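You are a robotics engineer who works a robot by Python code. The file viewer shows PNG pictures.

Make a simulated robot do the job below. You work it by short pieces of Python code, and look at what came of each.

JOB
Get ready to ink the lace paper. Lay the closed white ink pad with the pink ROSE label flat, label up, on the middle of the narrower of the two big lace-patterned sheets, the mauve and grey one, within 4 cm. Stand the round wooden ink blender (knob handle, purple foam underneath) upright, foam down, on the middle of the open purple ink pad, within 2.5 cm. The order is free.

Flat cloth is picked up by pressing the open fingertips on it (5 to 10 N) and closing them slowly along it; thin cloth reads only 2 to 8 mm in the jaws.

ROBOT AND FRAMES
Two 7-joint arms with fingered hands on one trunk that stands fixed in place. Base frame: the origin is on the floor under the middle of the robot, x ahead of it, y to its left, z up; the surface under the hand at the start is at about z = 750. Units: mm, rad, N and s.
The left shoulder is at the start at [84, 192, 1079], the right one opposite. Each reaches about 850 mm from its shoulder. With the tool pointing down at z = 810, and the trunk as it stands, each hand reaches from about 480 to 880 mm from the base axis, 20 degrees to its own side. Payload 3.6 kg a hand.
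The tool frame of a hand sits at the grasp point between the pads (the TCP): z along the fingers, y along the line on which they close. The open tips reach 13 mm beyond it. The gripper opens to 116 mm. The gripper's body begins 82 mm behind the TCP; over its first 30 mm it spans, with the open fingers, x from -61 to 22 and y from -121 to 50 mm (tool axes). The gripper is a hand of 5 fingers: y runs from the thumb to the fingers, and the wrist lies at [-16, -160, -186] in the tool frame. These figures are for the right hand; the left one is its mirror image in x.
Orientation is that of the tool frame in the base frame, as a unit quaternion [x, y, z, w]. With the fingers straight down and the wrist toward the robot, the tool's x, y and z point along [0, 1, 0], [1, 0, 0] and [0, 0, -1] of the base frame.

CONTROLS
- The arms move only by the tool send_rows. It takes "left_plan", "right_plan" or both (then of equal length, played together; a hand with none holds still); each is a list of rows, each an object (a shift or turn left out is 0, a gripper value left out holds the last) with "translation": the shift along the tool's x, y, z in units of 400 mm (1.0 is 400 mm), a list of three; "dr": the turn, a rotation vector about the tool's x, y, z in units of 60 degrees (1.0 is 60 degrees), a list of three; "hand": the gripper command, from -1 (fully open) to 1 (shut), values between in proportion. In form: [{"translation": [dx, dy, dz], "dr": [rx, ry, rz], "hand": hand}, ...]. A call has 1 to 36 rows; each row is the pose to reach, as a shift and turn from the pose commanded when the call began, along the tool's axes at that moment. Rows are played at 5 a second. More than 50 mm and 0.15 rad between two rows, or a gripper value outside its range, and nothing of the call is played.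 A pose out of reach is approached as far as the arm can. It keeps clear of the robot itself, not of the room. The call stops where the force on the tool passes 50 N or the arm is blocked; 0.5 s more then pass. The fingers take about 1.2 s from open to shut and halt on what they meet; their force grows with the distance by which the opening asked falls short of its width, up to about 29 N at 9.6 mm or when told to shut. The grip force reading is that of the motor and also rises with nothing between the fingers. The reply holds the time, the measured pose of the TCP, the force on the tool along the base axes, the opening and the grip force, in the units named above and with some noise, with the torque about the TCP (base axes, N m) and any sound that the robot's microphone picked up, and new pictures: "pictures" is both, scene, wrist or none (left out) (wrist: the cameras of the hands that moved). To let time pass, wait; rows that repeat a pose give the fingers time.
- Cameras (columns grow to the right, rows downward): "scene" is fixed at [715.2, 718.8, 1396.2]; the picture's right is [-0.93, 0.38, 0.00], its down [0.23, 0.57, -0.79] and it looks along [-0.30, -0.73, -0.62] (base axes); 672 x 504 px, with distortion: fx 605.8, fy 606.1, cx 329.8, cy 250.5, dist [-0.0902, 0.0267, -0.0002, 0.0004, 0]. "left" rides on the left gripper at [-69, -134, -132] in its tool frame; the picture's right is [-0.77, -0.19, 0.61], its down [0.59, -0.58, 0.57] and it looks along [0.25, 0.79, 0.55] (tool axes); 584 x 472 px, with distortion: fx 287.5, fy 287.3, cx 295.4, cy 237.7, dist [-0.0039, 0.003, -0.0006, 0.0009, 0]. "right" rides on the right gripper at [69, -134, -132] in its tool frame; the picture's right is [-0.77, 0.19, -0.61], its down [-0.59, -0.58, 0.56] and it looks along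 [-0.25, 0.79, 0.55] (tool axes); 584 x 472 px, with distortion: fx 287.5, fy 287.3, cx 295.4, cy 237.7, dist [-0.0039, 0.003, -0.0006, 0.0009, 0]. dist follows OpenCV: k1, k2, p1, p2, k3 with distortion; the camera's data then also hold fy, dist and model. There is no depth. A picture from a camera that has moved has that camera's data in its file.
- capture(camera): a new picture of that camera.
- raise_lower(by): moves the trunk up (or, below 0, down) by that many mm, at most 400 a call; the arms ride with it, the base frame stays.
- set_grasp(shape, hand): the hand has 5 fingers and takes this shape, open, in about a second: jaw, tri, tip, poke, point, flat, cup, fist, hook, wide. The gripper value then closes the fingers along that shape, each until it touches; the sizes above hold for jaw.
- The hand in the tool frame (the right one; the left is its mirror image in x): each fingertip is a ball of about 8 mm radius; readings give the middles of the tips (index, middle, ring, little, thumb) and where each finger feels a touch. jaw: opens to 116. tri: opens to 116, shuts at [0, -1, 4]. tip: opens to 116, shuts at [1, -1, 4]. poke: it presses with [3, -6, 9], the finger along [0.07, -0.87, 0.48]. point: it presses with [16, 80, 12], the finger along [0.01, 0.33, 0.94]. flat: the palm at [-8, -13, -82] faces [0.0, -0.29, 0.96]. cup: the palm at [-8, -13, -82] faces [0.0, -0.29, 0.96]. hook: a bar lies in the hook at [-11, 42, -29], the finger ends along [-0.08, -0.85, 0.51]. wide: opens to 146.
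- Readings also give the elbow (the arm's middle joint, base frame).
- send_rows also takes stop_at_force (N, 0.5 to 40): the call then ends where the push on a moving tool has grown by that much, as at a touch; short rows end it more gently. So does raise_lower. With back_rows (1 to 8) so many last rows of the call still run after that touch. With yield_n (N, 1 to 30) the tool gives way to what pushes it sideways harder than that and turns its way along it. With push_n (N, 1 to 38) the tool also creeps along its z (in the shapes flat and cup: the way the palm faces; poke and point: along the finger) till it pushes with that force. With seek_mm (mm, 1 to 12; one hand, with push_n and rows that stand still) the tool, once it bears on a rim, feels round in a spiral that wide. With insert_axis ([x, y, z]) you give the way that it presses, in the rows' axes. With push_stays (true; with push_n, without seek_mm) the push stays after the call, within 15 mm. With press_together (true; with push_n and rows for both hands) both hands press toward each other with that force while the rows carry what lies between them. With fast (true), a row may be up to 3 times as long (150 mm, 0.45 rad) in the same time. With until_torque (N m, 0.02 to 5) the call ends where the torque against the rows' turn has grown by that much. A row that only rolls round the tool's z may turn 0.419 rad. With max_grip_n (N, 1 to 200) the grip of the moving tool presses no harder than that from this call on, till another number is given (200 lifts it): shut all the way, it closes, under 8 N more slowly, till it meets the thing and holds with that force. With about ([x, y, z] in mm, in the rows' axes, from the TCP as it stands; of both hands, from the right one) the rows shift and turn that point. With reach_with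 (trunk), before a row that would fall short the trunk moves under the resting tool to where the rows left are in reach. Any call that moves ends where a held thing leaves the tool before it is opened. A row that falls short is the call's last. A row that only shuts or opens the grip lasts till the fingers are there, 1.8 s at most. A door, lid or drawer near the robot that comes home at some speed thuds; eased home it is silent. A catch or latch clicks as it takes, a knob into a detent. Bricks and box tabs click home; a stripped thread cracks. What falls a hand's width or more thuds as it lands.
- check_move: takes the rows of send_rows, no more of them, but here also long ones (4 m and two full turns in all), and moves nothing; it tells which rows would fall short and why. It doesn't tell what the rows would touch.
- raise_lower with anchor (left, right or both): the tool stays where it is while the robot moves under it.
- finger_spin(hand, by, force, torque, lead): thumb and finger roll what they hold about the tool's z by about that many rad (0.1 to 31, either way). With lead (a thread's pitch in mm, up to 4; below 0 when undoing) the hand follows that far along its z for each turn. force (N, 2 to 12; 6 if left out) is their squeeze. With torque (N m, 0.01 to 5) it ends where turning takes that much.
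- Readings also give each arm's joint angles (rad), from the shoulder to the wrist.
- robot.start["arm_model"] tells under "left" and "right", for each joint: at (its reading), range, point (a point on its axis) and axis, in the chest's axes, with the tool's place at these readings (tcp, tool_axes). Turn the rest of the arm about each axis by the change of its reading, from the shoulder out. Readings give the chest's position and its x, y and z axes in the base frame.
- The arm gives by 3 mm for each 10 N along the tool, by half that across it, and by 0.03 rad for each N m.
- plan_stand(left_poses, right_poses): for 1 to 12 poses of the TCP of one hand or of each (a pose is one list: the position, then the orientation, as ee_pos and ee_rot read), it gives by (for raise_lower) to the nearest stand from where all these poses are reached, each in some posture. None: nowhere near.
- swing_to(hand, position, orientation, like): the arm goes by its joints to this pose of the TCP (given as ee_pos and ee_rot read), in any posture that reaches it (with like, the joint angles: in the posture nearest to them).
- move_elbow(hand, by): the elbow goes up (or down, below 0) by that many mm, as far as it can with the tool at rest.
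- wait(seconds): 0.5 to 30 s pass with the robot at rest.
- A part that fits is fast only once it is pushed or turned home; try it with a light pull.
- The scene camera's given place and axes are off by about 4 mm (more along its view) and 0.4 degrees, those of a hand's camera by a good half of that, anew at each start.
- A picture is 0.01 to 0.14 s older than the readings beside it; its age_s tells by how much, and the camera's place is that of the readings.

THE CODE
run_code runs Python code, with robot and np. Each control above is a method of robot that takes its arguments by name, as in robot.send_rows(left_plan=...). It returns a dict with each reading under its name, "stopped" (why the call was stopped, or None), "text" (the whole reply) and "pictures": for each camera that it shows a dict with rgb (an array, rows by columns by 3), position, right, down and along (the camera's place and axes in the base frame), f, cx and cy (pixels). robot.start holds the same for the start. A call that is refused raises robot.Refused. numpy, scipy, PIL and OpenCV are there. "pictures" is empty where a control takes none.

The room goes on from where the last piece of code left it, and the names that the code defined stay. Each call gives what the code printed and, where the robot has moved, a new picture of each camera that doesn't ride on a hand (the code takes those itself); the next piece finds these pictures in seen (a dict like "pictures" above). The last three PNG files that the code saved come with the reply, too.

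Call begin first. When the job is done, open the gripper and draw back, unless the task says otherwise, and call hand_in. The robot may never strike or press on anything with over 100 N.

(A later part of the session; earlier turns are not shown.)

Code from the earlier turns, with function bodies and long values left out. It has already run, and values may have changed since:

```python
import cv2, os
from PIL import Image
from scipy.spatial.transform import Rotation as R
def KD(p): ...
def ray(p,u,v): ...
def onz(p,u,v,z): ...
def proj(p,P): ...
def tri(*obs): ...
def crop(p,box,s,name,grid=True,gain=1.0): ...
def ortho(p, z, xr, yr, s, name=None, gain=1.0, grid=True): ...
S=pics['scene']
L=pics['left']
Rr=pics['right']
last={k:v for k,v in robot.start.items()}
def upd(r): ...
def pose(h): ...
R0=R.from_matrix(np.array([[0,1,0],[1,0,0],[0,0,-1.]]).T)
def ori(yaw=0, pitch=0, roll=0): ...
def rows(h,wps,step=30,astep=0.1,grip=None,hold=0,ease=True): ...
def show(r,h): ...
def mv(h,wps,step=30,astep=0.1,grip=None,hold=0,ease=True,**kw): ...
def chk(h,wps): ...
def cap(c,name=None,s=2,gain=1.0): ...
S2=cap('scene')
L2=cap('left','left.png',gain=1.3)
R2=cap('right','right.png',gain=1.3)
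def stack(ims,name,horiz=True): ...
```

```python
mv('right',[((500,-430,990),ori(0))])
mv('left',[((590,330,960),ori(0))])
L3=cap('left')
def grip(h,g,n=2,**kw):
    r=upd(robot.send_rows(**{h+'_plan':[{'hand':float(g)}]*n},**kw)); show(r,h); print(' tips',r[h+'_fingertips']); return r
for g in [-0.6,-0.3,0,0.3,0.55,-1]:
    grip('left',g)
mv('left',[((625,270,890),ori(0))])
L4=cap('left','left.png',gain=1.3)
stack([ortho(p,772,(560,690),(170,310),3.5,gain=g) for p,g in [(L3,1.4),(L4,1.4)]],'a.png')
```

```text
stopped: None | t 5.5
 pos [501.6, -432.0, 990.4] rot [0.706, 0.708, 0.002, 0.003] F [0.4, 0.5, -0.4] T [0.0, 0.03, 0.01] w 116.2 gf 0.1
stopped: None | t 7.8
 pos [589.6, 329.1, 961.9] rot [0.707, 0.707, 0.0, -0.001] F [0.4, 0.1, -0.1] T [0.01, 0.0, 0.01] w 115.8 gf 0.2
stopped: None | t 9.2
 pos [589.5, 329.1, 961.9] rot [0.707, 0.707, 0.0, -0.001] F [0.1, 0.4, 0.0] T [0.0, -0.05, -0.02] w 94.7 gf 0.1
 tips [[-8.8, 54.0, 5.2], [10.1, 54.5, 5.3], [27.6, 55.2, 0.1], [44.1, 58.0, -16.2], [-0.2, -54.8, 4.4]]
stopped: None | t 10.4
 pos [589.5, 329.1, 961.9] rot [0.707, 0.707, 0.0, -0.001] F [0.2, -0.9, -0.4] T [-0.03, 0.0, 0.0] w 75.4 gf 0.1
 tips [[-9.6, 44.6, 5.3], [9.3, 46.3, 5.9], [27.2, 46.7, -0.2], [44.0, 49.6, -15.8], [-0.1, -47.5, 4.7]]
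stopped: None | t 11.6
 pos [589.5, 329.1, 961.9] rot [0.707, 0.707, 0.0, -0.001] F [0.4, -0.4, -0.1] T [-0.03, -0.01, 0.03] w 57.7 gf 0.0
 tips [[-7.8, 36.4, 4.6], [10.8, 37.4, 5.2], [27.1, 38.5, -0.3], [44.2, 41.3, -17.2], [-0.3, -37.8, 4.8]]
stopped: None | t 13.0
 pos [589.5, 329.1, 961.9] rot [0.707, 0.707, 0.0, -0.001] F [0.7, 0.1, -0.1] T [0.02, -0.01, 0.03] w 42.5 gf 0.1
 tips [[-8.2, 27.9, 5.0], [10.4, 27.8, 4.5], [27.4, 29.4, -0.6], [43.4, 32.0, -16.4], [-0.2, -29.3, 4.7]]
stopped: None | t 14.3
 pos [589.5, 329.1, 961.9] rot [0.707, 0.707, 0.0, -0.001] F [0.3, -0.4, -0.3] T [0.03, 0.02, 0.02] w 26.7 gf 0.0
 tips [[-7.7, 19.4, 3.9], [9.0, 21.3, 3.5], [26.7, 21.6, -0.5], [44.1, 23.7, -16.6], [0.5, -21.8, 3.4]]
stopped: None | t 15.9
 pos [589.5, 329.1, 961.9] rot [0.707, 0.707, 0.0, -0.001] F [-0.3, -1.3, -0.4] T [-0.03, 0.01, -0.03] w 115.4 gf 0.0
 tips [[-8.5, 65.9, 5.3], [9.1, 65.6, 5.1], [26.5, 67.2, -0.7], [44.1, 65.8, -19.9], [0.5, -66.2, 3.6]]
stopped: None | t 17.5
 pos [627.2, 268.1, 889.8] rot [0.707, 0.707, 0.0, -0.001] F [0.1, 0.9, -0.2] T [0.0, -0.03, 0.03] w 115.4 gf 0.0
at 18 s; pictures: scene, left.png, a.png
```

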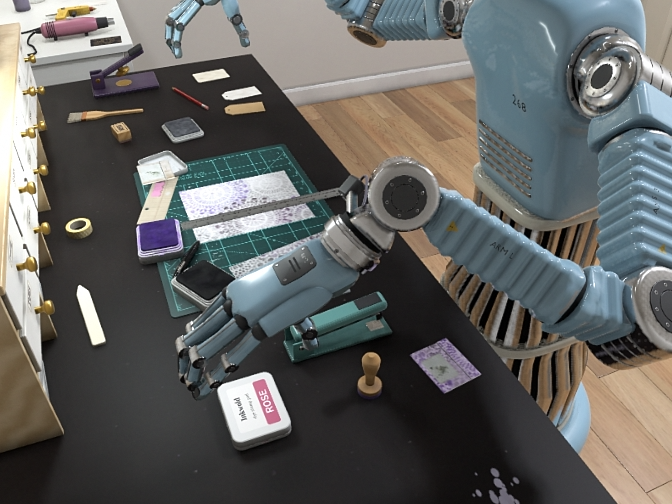

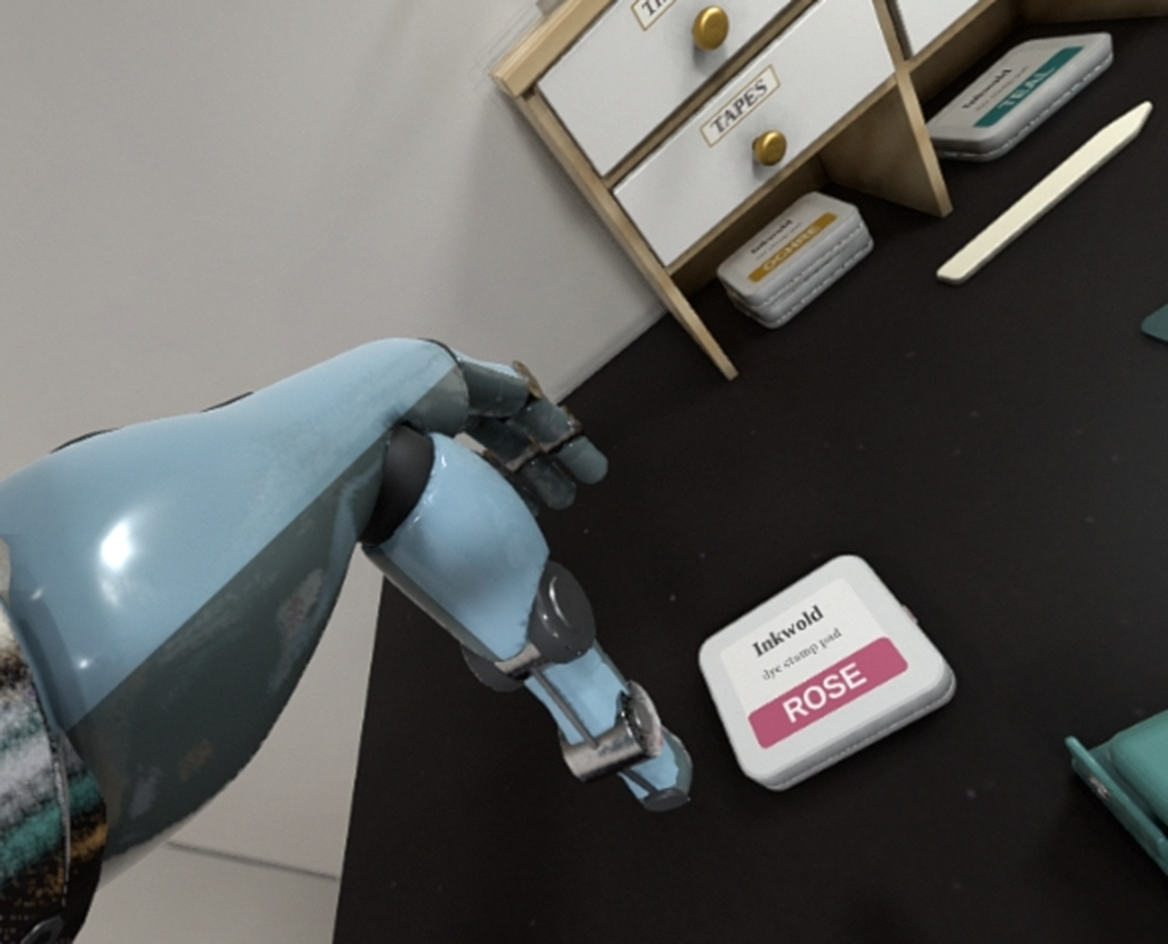

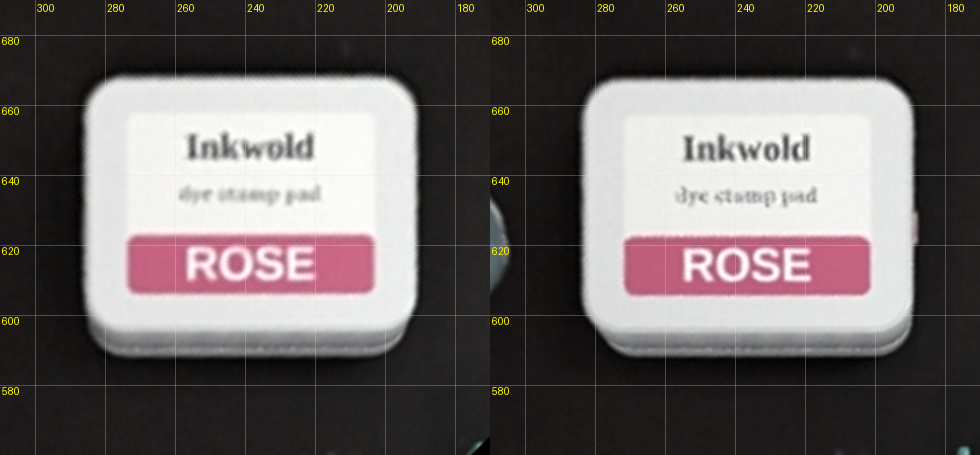

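```python
mv('left',[((631,235,850),ori(0)),((631,235,800),ori(0))],step=20,hold=2)
L5=cap('left','left.png',gain=1.3)
ortho(L5,772,(560,690),(170,310),3.5,'a.png',gain=1.4)
```

```text
stopped: None | t 20.0
 pos [629.2, 235.9, 797.9] rot [0.707, 0.707, 0.0, 0.002] F [0.2, -0.6, 0.2] T [0.03, -0.02, 0.0] w 115.4 gf 0.1
at 20 s; pictures: scene, left.png, a.png
```

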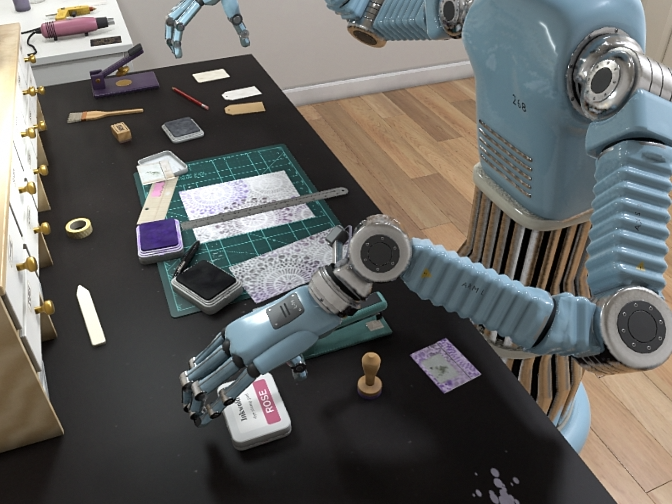

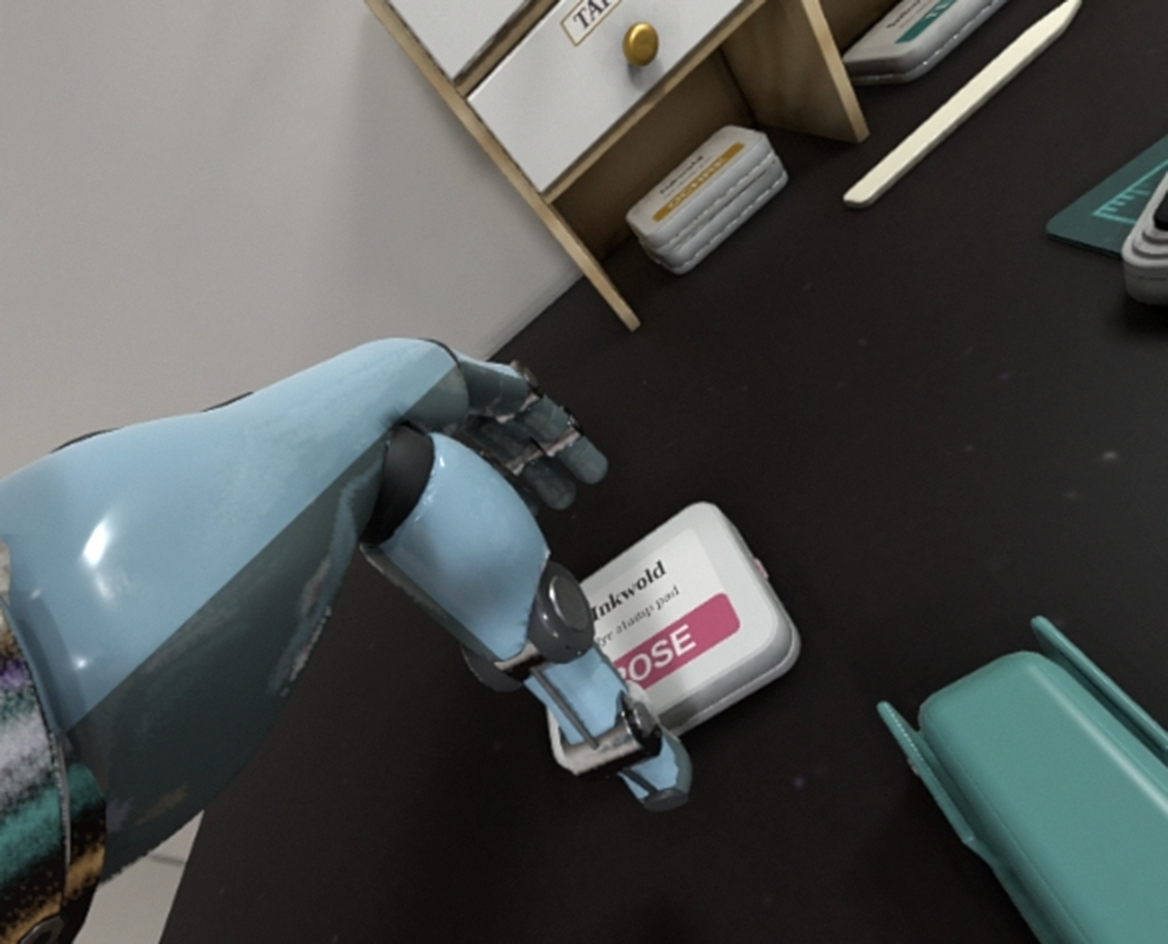

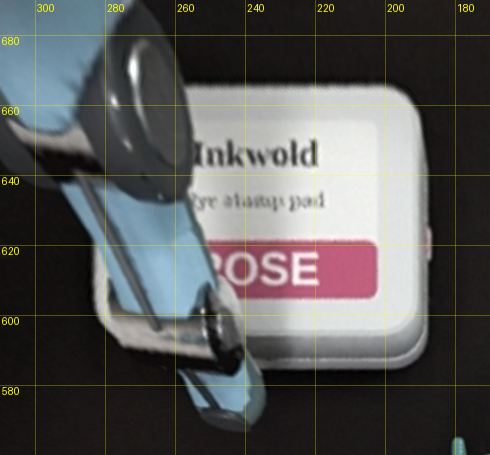

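```python
mv('left',[((630.5,235,775),ori(0))],step=8,stop_at_force=3,ease=False)
r=mv('left',[((630.5,235,760),ori(0))],step=2,stop_at_force=2.5,ease=False)
print(r['text'])
L6=cap('left','left.png',gain=1.3)
```

```text
stopped: None | t 21.3
 pos [630.9, 235.9, 774.9] rot [0.707, 0.707, -0.001, 0.003] F [0.1, -0.7, 0.5] T [0.0, 0.02, 0.0] w 115.4 gf 0.1
stopped: None | t 23.1
 pos [631.9, 235.5, 763.8] rot [0.707, 0.708, 0.001, -0.001] F [-1.0, -1.1, 2.2] T [-0.01, -0.12, 0.02] w 115.4 gf 0.2
clock: 23.1
left_ee_pos: [631.9, 235.5, 763.8]
left_ee_rot: [0.707, 0.708, 0.001, -0.001]
left_wrist_force: [-1.0, -1.1, 2.2]
left_wrist_torque: [-0.01, -0.12, 0.02]
left_width: 115.4
left_grip_force: 0.2
left_shape: jaw
left_fingertips: [[-8.5, 65.9, 5.3], [9.1, 65.6, 5.1], [26.5, 67.2, -0.7], [44.1, 65.8, -19.9], [0.5, -66.2, 3.6]]
left_touch: [-, [10.4, 68.0, 13.2], -, -, -]
left_joint angles: [0.581, 0.82, -0.344, 1.838, 0.442, -1.155, 0.656]
left_elbow: [227.7, 392.9, 887.3]
right_ee_pos: [501.5, -431.7, 990.5]
right_ee_rot: [0.707, 0.707, 0.002, 0.004]
right_wrist_force: [0.6, -0.4, 0.2]
right_wrist_torque: [-0.01, 0.02, 0.0]
right_width: 116.2
right_grip_force: 0.0
right_shape: jaw
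right_fingertips: [[8.9, 66.4, 5.1], [-10.2, 66.2, 4.6], [-27.5, 66.2, -0.1], [-44.4, 65.8, -20.2], [1.0, -66.9, 4.2]]
right_joint angles: [0.253, 1.192, 0.63, 1.988, 1.19, -1.52, 0.225]
right_elbow: [130.2, -487.4, 977.9]
left joints allow a turn about the tool's z of: [1.396, -1.745]
trunk travel left (down, up): [-275.0, 487.0]
chest position: [55.6, 0.2, 1083.5]
chest axes: [[0.9828, 0.0001, -0.1846], [0.0, 1.0, 0.0002], [0.1846, -0.0002, 0.9828]]
at 23 s; pictures: scene, left.png
```

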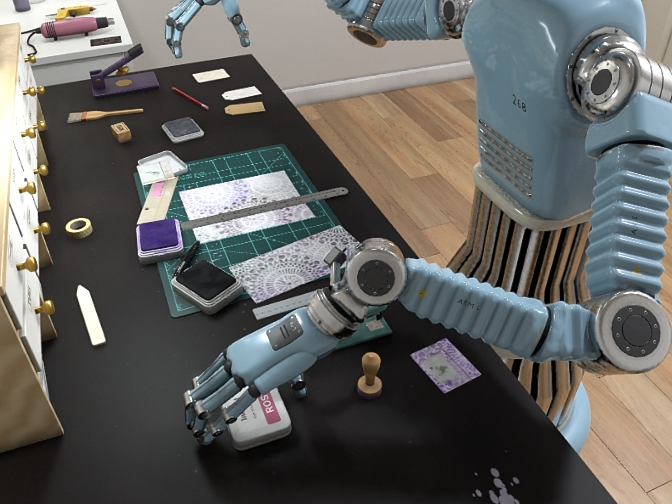

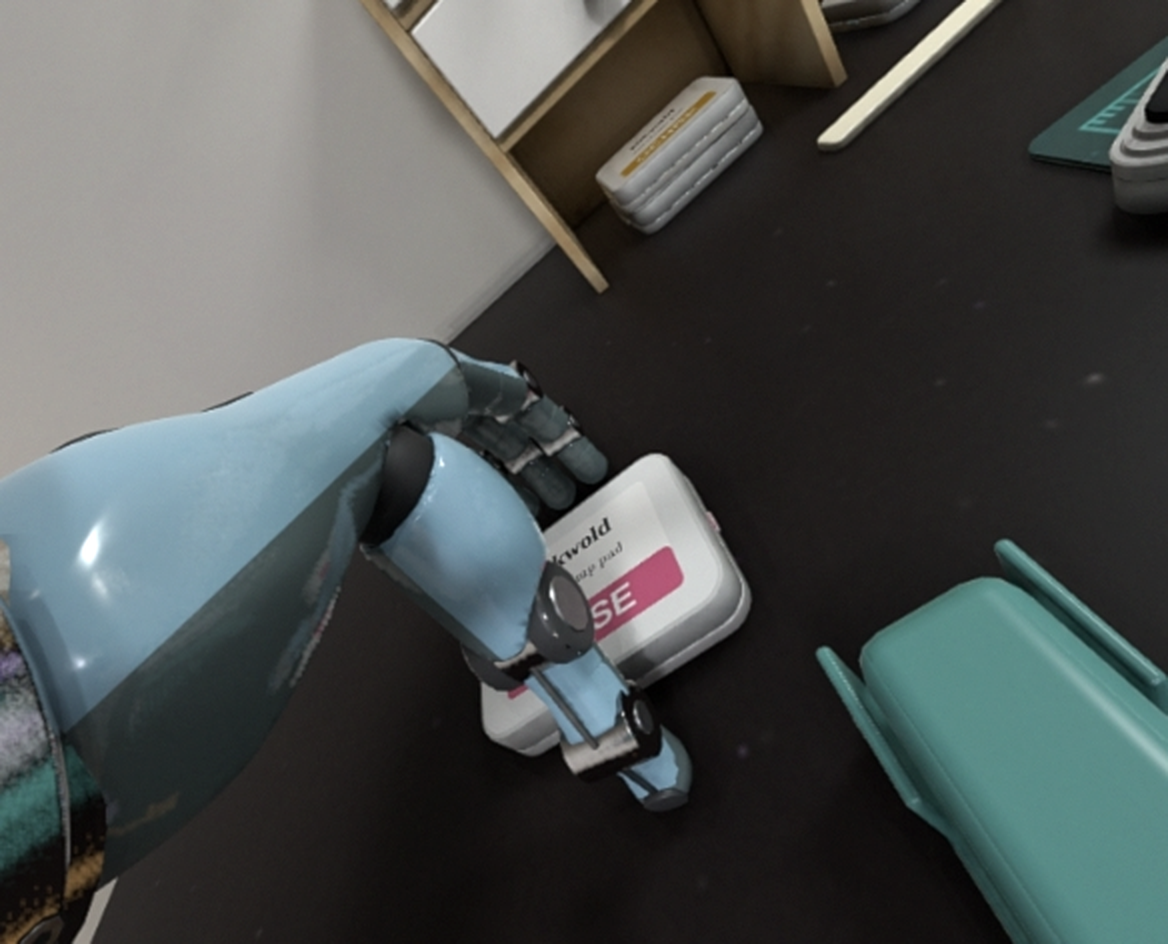

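```python
def rel(h,d,n=1,g=None,hold=0,**kw):
    p0,r0=pose(h); t=r0.inv().apply(np.array(d,float))/400
    pl=[{'translation':list(map(float,t*(i+1)/n))} for i in range(n)]
    pl+=[dict(pl[-1]) for _ in range(hold)]
    if g is not None:
        for x in pl: x['hand']=float(g)
    r=upd(robot.send_rows(**{h+'_plan':pl},**kw)); show(r,h); print(' touch',r.get(h+'_touch')); return r
rel('left',(-1,0,3.5),hold=2)
for yaw in [10,-20,-50,-80]:
    print('yaw',yaw)
    chk('left',[((631,235,900),ori(0)),((467,-28,900),ori(yaw)),((467,-28,768),ori(yaw))])
```

```text
stopped: None | t 23.9
 pos [630.1, 234.2, 764.7] rot [0.707, 0.707, -0.001, -0.001] F [0.3, 0.3, -0.5] T [0.01, 0.0, 0.0] w 115.4 gf 0.1
 touch None
yaw 10
every row is in reach
left fingertips at the last pose, as now bent (base frame): [[533.0, -25.0, 762.0], [530.0, -7.0, 762.0], [528.0, 11.0, 767.0], [524.0, 27.0, 787.0], [402.0, -39.0, 763.0]]
yaw -20
every row is in reach
left fingertips at the last pose, as now bent (base frame): [[526.0, -58.0, 762.0], [532.0, -41.0, 762.0], [539.0, -25.0, 767.0], [544.0, -9.0, 787.0], [405.0, -5.0, 763.0]]
yaw -50
every row is in reach
left fingertips at the last pose, as now bent (base frame): [[502.0, -84.0, 762.0], [516.0, -72.0, 762.0], [531.0, -61.0, 767.0], [543.0, -50.0, 787.0], [424.0, 23.0, 763.0]]
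yaw -80
every row is in reach
left fingertips at the last pose, as now bent (base frame): [[469.0, -94.0, 762.0], [487.0, -91.0, 762.0], [505.0, -89.0, 767.0], [522.0, -85.0, 787.0], [455.0, 38.0, 763.0]]
at 24 s; pictures: scene
```

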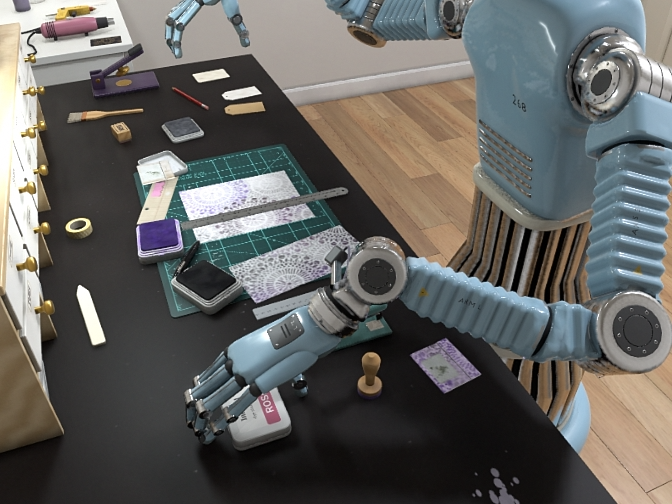

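```python
rel('left',(0.5,0.5,1.5),hold=1)
grip('left',-0.5)
r=grip('left',1,n=3,max_grip_n=12); print(r.get('left_touch'))
L7=cap('left','left.png',gain=1.3)
```

```text
stopped: None | t 24.5
 pos [630.7, 233.8, 765.7] rot [0.707, 0.707, -0.001, -0.001] F [-0.3, 0.1, -0.4] T [-0.05, -0.02, 0.0] w 115.4 gf 0.3
 touch None
stopped: None | t 26.0
 pos [630.7, 233.9, 765.7] rot [0.707, 0.707, -0.001, -0.001] F [0.2, 0.9, 0.2] T [-0.01, 0.01, 0.04] w 86.8 gf 0.1
 tips [[-8.6, 52.9, 4.5], [9.9, 52.0, 4.5], [26.6, 53.0, 0.1], [43.5, 54.1, -16.1], [-0.4, -50.8, 4.7]]
stopped: None | t 27.2
 pos [630.8, 234.7, 766.2] rot [0.707, 0.707, -0.002, -0.002] F [-0.4, 0.0, 1.8] T [-0.04, 0.08, -0.01] w 75.8 gf 12.2
 tips [[-8.8, 46.5, 4.5], [10.2, 46.1, 5.3], [27.5, 46.4, 0.5], [43.2, 45.6, -16.0], [-0.3, -45.3, 5.4]]
[[-8.6, 41.8, 4.9], [9.9, 40.3, 5.4], [27.3, 40.4, 0.0], None, [-1.1, -35.2, -0.6]]
at 27 s; pictures: scene, left.png
```

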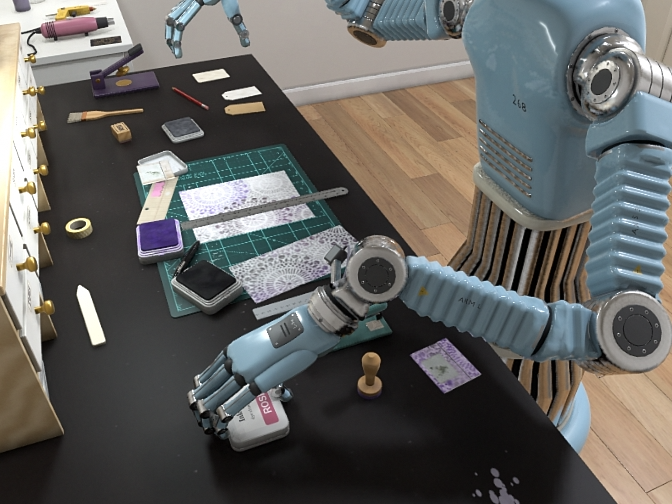

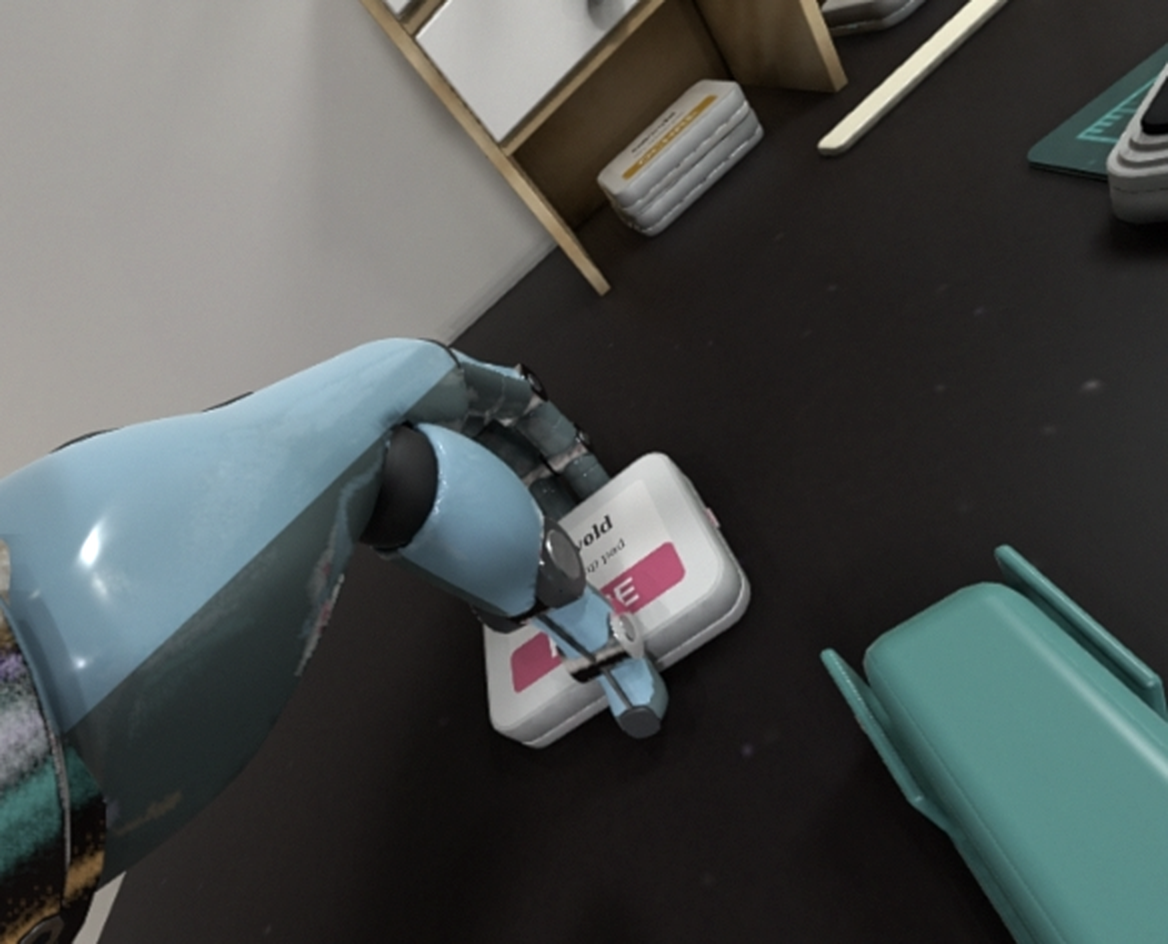

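```python
r=rel('left',(0,0,25),n=5,hold=2)
L8=cap('left','left.png',gain=1.3)
S3=cap('scene'); crop(S3,(160,320,340,470),5,'c1.png')
```

```text
stopped: stopped in row 6 (left hand): the held thing left the tool; the commanded pose is now the measured one | t 28.7
 pos [632.0, 232.7, 786.3] rot [0.707, 0.707, -0.001, -0.001] F [-0.3, -0.2, -0.2] T [-0.02, 0.01, -0.01] w 42.6 gf 0.0
 touch None
at 30 s; pictures: scene, left.png, c1.png
```

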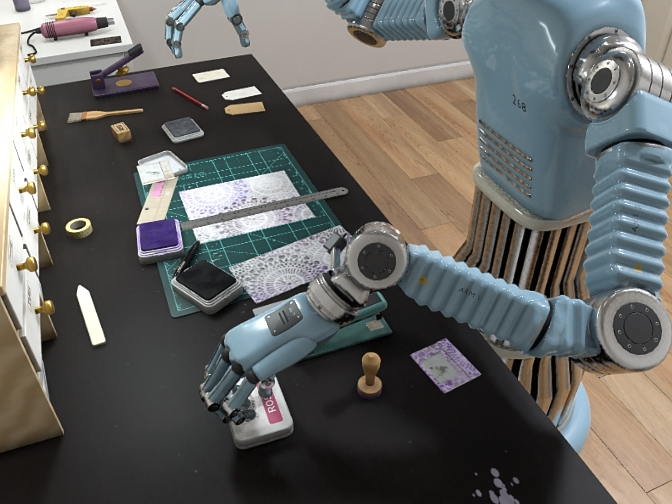

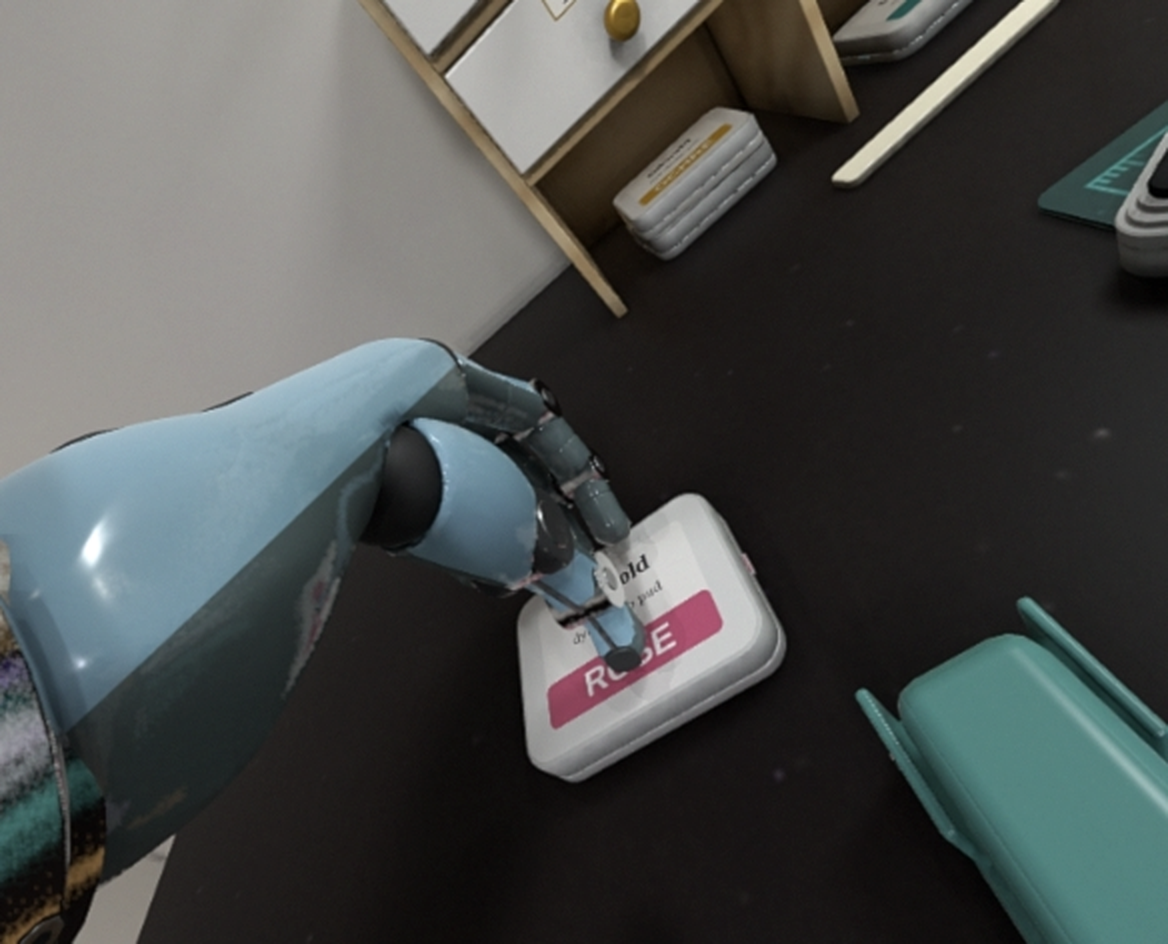

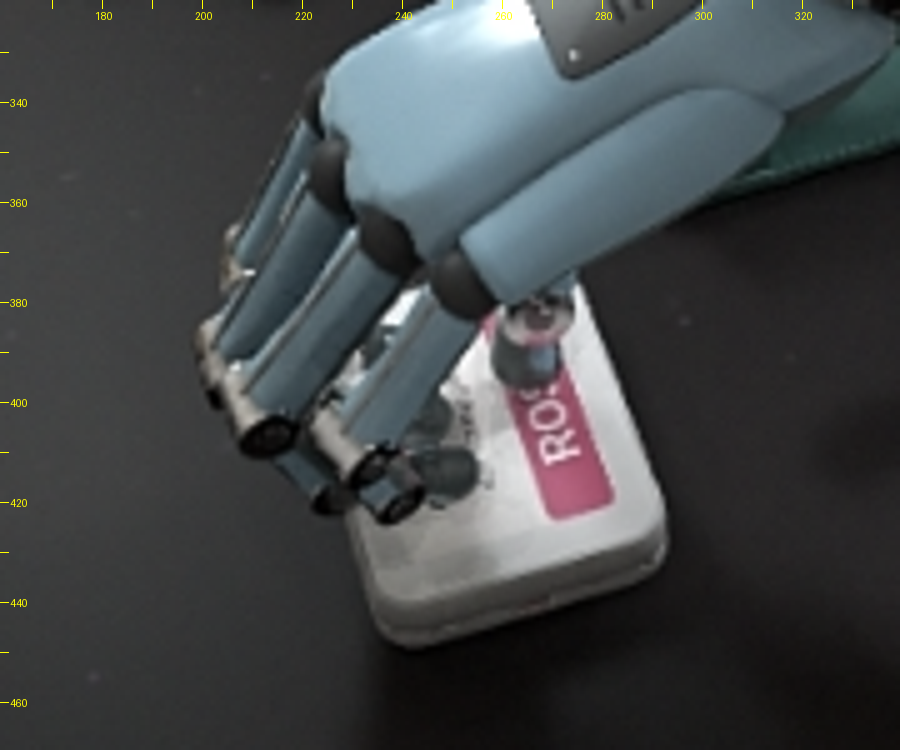

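```python
mv('left',[((632,233,860),ori(0))],step=20)
grip('left',-1)
mv('left',[((625,270,900),ori(0))])
L9=cap('left')
ortho(L9,772,(560,690),(170,310),3.5,'a.png',gain=1.4)
cam=np.array(S['position']); P=np.array([600,420,1080.])
v=cam-P; v/=np.linalg.norm(v); print(v)
yaw=np.degrees(np.arctan2(v[1],v[0]))-90; el=np.degrees(np.arcsin(v[2])); print(yaw,el)
for s in (1,-1): print(ori(yaw,0,s*el).apply([1,0,0]))
```

```text
stopped: None | t 31.9
 pos [630.0, 234.5, 860.6] rot [0.707, 0.707, -0.001, -0.002] F [-0.2, 0.7, -1.0] T [0.03, -0.01, 0.0] w 0.0 gf 12.2
stopped: None | t 33.9
 pos [630.0, 234.5, 860.3] rot [0.707, 0.707, -0.001, -0.001] F [0.8, 0.7, 0.2] T [0.0, 0.0, 0.0] w 116.1 gf 0.1
 tips [[-8.5, 66.0, 5.7], [9.8, 65.9, 3.3], [28.2, 66.0, -0.4], [42.9, 63.9, -17.9], [-0.2, -66.1, 4.3]]
stopped: None | t 34.8
 pos [625.0, 268.7, 899.0] rot [0.707, 0.707, -0.001, -0.001] F [-1.4, 0.5, -0.4] T [0.02, 0.02, 0.0] w 116.1 gf 0.2
[0.25597793 0.66394276 0.70260609]
-21.08375458238065 44.63646664675893
[0.25597793 0.66394276 0.70260609]
[ 0.25597793  0.66394276 -0.70260609]
at 35 s; pictures: scene, a.png
```

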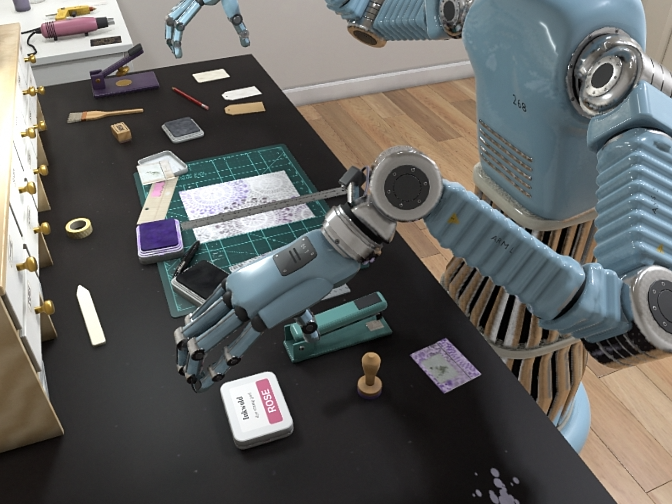

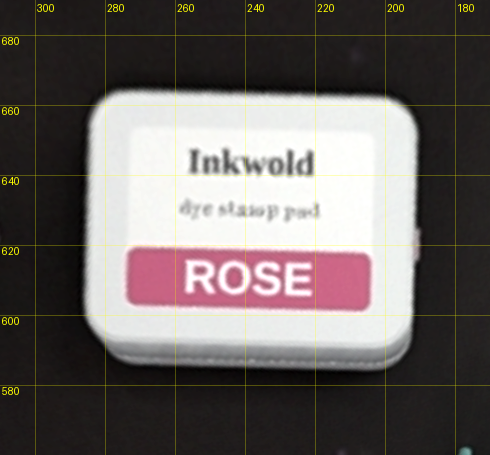

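```python
Q=ori(-10,0,30)
r=chk('left',[((600,330,1040),ori(0)),((600,400,1080),Q)])
```

```text
every row is in reach
left fingertips at the last pose, as now bent (base frame): [[663.0, 384.0, 1073.0], [666.0, 400.0, 1083.0], [668.0, 414.0, 1096.0], [667.0, 419.0, 1119.0], [535.0, 415.0, 1078.0]]
at 35 s; pictures: scene
```

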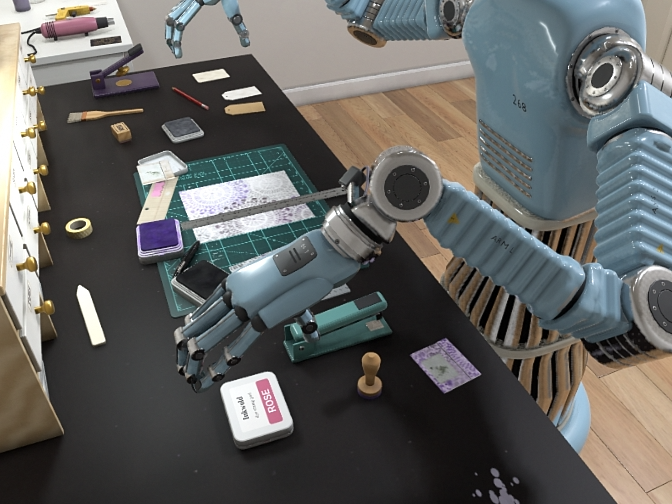

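```python
Q=ori(-15,0,40)
chk('left',[((600,330,1040),ori(0)),((600,400,1080),Q)])
mv('left',[((600,330,1040),ori(0)),((600,400,1080),Q)])
def side(p,h,name=None,s=4,x0=0,gain=1.3):
    from PIL import ImageDraw
    p0,r0=pose(h)
    ys=np.arange(110,-110,-1/s); zs=np.arange(-110,30,1/s)
    Y,Z=np.meshgrid(ys,zs)
    P=p0+r0.apply(np.stack([np.full(Y.size,x0),Y.ravel(),Z.ravel()],1))
    uv=proj(p,P).astype(np.float32)
    o=cv2.remap(p['rgb'],uv[:,0].reshape(Y.shape),uv[:,1].reshape(Y.shape),cv2.INTER_CUBIC)
    im=Image.fromarray(np.clip(o*gain,0,255).astype(np.uint8)); d=ImageDraw.Draw(im,'RGBA')
    for y in range(-100,101,20): d.line([((110-y)*s,0),((110-y)*s,im.height)],fill=(255,255,0,50)); d.text(((110-y)*s,0),str(y),fill=(255,255,0))
    for z in range(-100,30,20): d.line([(0,(z+110)*s),(im.width,(z+110)*s)],fill=(255,255,0,50)); d.text((0,(z+110)*s),str(z),fill=(255,255,0))
    for t in last[h+'_fingertips']:
        d.ellipse([(110-t[1]-8)*s,(t[2]+110-8)*s,(110-t[1]+8)*s,(t[2]+110+8)*s],outline=(255,0,0,150))
    if name: im.save(name)
    return im
ims=[]
grip('left',-0.31); ims.append(side(cap('scene'),'left'))
upd(robot.set_grasp(shape='wide',hand='left')); grip('left',-0.04); ims.append(side(cap('scene'),'left'))
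upd(robot.set_grasp(shape='tri',hand='left')); grip('left',-0.31); ims.append(side(cap('scene'),'left'))
upd(robot.set_grasp(shape='tip',hand='left')); grip('left',-0.31); ims.append(side(cap('scene'),'left'))
stack(ims[:2],'a.png'); stack(ims[2:],'b.png')
```

```text
every row is in reach
left fingertips at the last pose, as now bent (base frame): [[662.0, 381.0, 1072.0], [666.0, 394.0, 1085.0], [669.0, 405.0, 1100.0], [667.0, 406.0, 1124.0], [536.0, 421.0, 1078.0]]
stopped: None | t 38.7
 pos [599.1, 400.2, 1082.2] rot [0.744, 0.574, 0.274, -0.205] F [-0.4, 0.1, -0.1] T [0.01, -0.03, 0.03] w 116.1 gf 0.1
stopped: None | t 40.3
 pos [599.3, 400.0, 1082.0] rot [0.744, 0.574, 0.274, -0.204] F [-0.1, 0.1, 1.1] T [-0.02, 0.0, 0.01] w 76.2 gf 0.1
 tips [[-8.6, 45.0, 4.7], [9.6, 44.8, 4.3], [28.3, 45.7, -1.3], [43.6, 49.0, -17.5], [0.2, -47.1, 5.3]]
stopped: None | t 43.9
 pos [599.3, 400.1, 1082.0] rot [0.744, 0.574, 0.274, -0.204] F [0.8, -0.4, -0.7] T [0.01, 0.04, 0.02] w 72.8 gf 0.1
 tips [[-8.9, 43.5, 5.7], [9.7, 44.0, 4.4], [28.1, 46.5, -1.4], [44.2, 48.7, -17.7], [-1.0, -44.4, 5.2]]
stopped: None | t 47.0
 pos [599.3, 400.1, 1082.0] rot [0.744, 0.574, 0.274, -0.204] F [0.1, 0.3, -0.3] T [-0.01, -0.01, 0.01] w 77.3 gf 0.0
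 tips [[-9.2, 46.2, 4.7], [9.4, 45.8, 5.2], [26.5, -27.2, -52.2], [37.0, -28.3, -61.3], [0.4, -47.5, 4.3]]
stopped: None | t 50.0
 pos [599.3, 400.1, 1082.0] rot [0.744, 0.574, 0.274, -0.204] F [-0.4, -0.2, 0.0] T [0.01, 0.01, 0.0] w 74.4 gf 0.1
 tips [[-0.1, 45.4, 4.8], [8.7, -20.2, -41.0], [25.1, -26.7, -50.8], [36.2, -29.2, -59.6], [-0.6, -45.5, 4.7]]
at 50 s; pictures: scene, a.png, b.png
```

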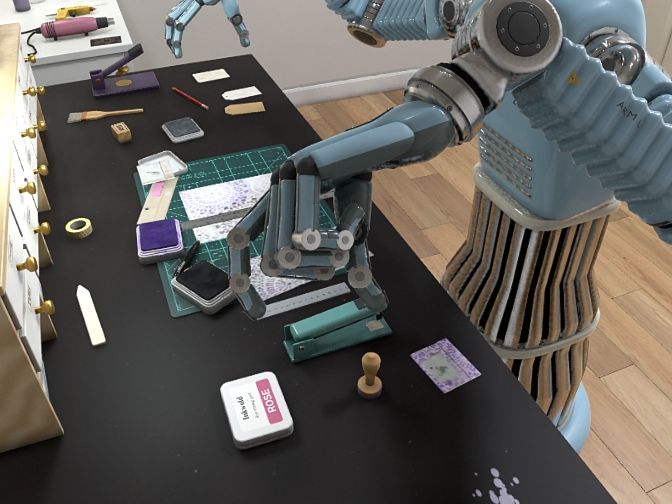

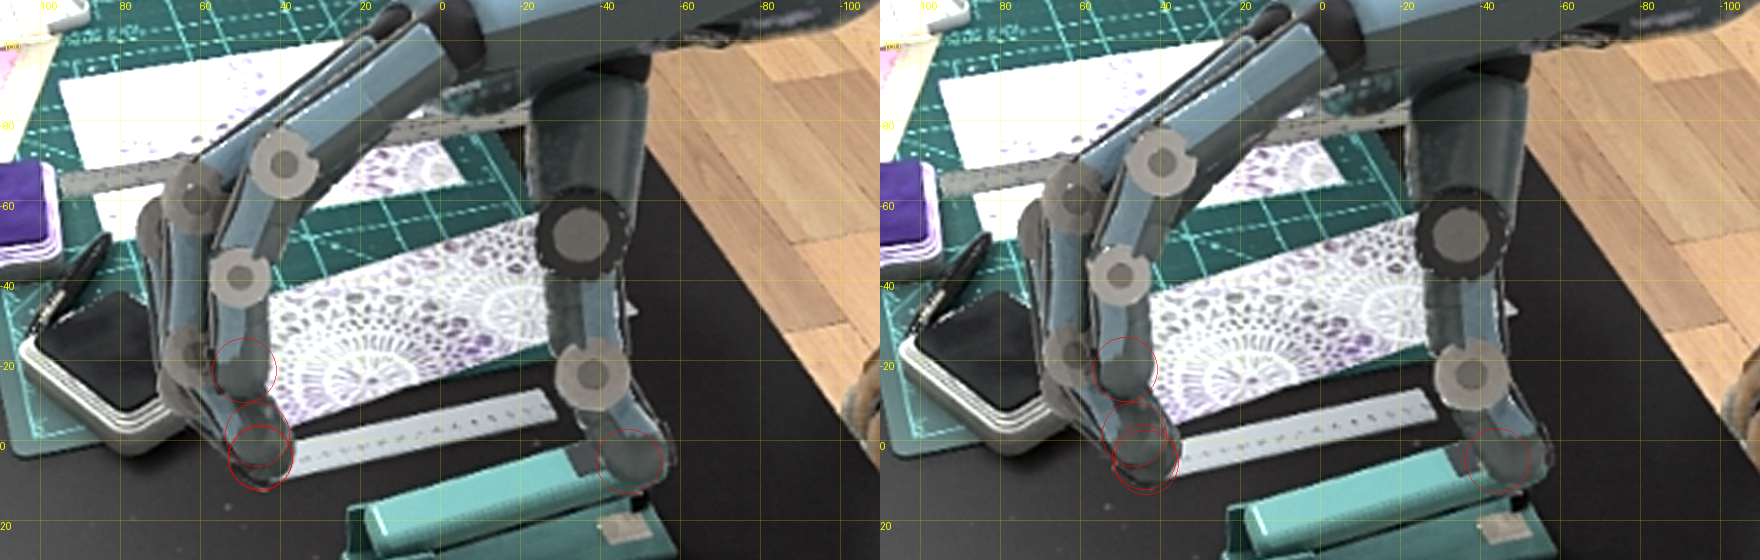

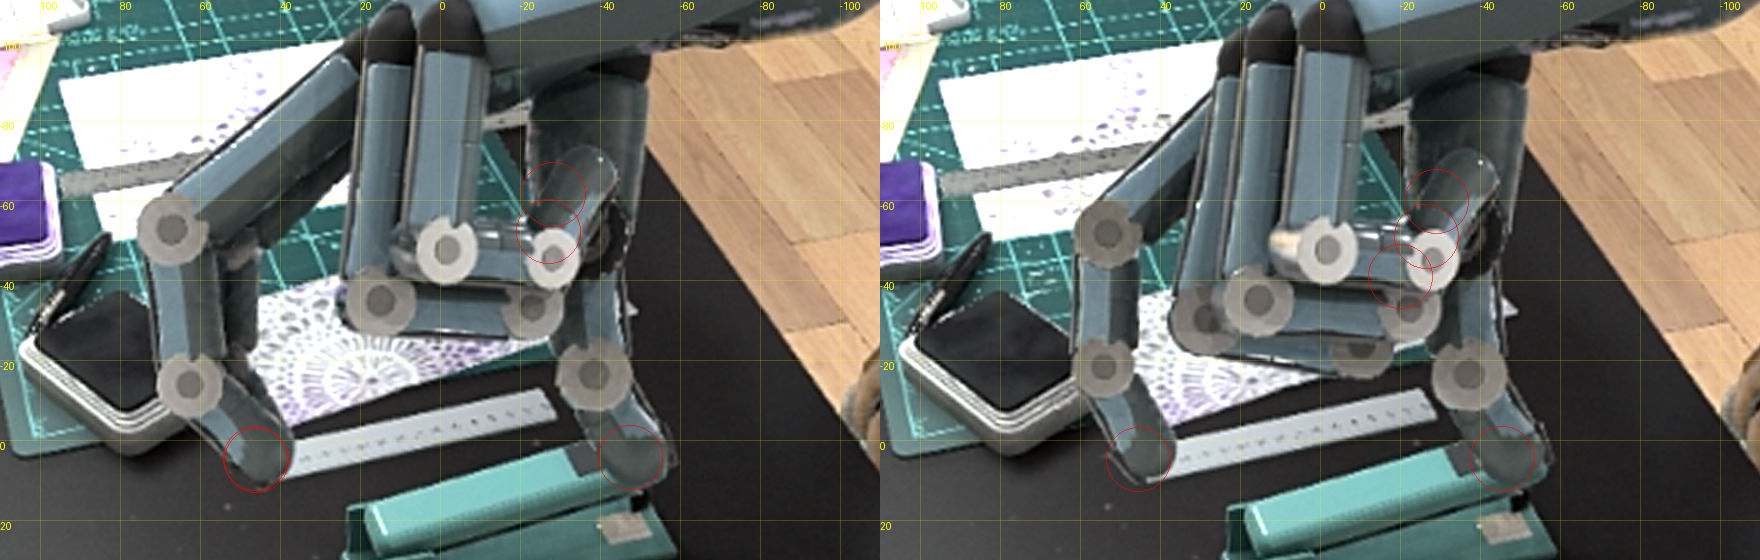

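```python
ims=[]
upd(robot.set_grasp(shape='cup',hand='left'))
for g in [-1,-0.6,-0.2,0.2]:
    grip('left',g); ims.append(side(cap('scene'),'left',s=3))
upd(robot.set_grasp(shape='jaw',hand='left'))
for g in [-1,0.6]:
    grip('left',g); ims.append(side(cap('scene'),'left',s=3))
stack(ims[:2],'a.png'); stack(ims[2:4],'b.png'); stack(ims[4:],'c.png')
```

```text
stopped: None | t 51.6
 pos [599.3, 400.1, 1082.0] rot [0.744, 0.574, 0.274, -0.204] F [-0.1, -0.7, -0.7] T [0.02, -0.01, 0.0] w 58.1 gf 0.1
 tips [[-23.1, 116.6, -42.0], [10.6, 132.4, -37.5], [42.8, 119.2, -40.4], [72.8, 86.1, -50.1], [-53.6, 36.9, -46.7]]
stopped: None | t 53.1
 pos [599.3, 400.0, 1082.0] rot [0.744, 0.574, 0.274, -0.204] F [-0.4, 0.8, 0.4] T [0.0, -0.02, 0.0] w 49.1 gf 0.0
 tips [[-22.0, 112.1, -32.1], [9.8, 126.4, -27.3], [41.5, 115.3, -30.0], [72.2, 82.3, -42.7], [-51.9, 38.4, -47.7]]
stopped: None | t 54.4
 pos [599.3, 400.1, 1082.1] rot [0.744, 0.574, 0.274, -0.204] F [0.4, 0.3, -0.5] T [-0.03, 0.01, 0.0] w 37.0 gf 0.1
 tips [[-21.8, 106.2, -23.0], [10.1, 120.0, -18.2], [40.8, 107.9, -21.9], [69.7, 77.1, -34.8], [-54.4, 38.9, -46.7]]
stopped: None | t 55.6
 pos [599.3, 400.1, 1082.0] rot [0.744, 0.574, 0.274, -0.204] F [-0.7, 1.1, 0.3] T [-0.03, -0.01, 0.01] w 23.9 gf 0.1
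 tips [[-18.9, 99.1, -14.7], [9.4, 110.8, -8.6], [40.2, 99.7, -12.8], [67.4, 69.9, -27.3], [-54.4, 38.9, -46.7]]
stopped: None | t 57.4
 pos [599.3, 400.1, 1082.0] rot [0.745, 0.574, 0.273, -0.205] F [0.0, -0.1, -0.1] T [-0.01, -0.03, -0.01] w 116.0 gf 0.1
 tips [[-7.9, 65.4, 4.8], [10.2, 66.0, 4.7], [28.5, 67.3, 0.1], [44.1, 66.9, -20.0], [0.1, -66.3, 4.8]]
stopped: None | t 59.8
 pos [599.3, 400.1, 1082.0] rot [0.745, 0.574, 0.273, -0.205] F [-0.6, -1.3, 0.8] T [0.01, 0.01, -0.03] w 23.5 gf 0.1
 tips [[-8.4, 20.0, 3.9], [10.2, 19.6, 5.3], [28.1, 20.7, -0.9], [44.6, 22.5, -16.6], [-0.8, -20.1, 5.0]]
at 60 s; pictures: scene, a.png, b.png, c.png
```

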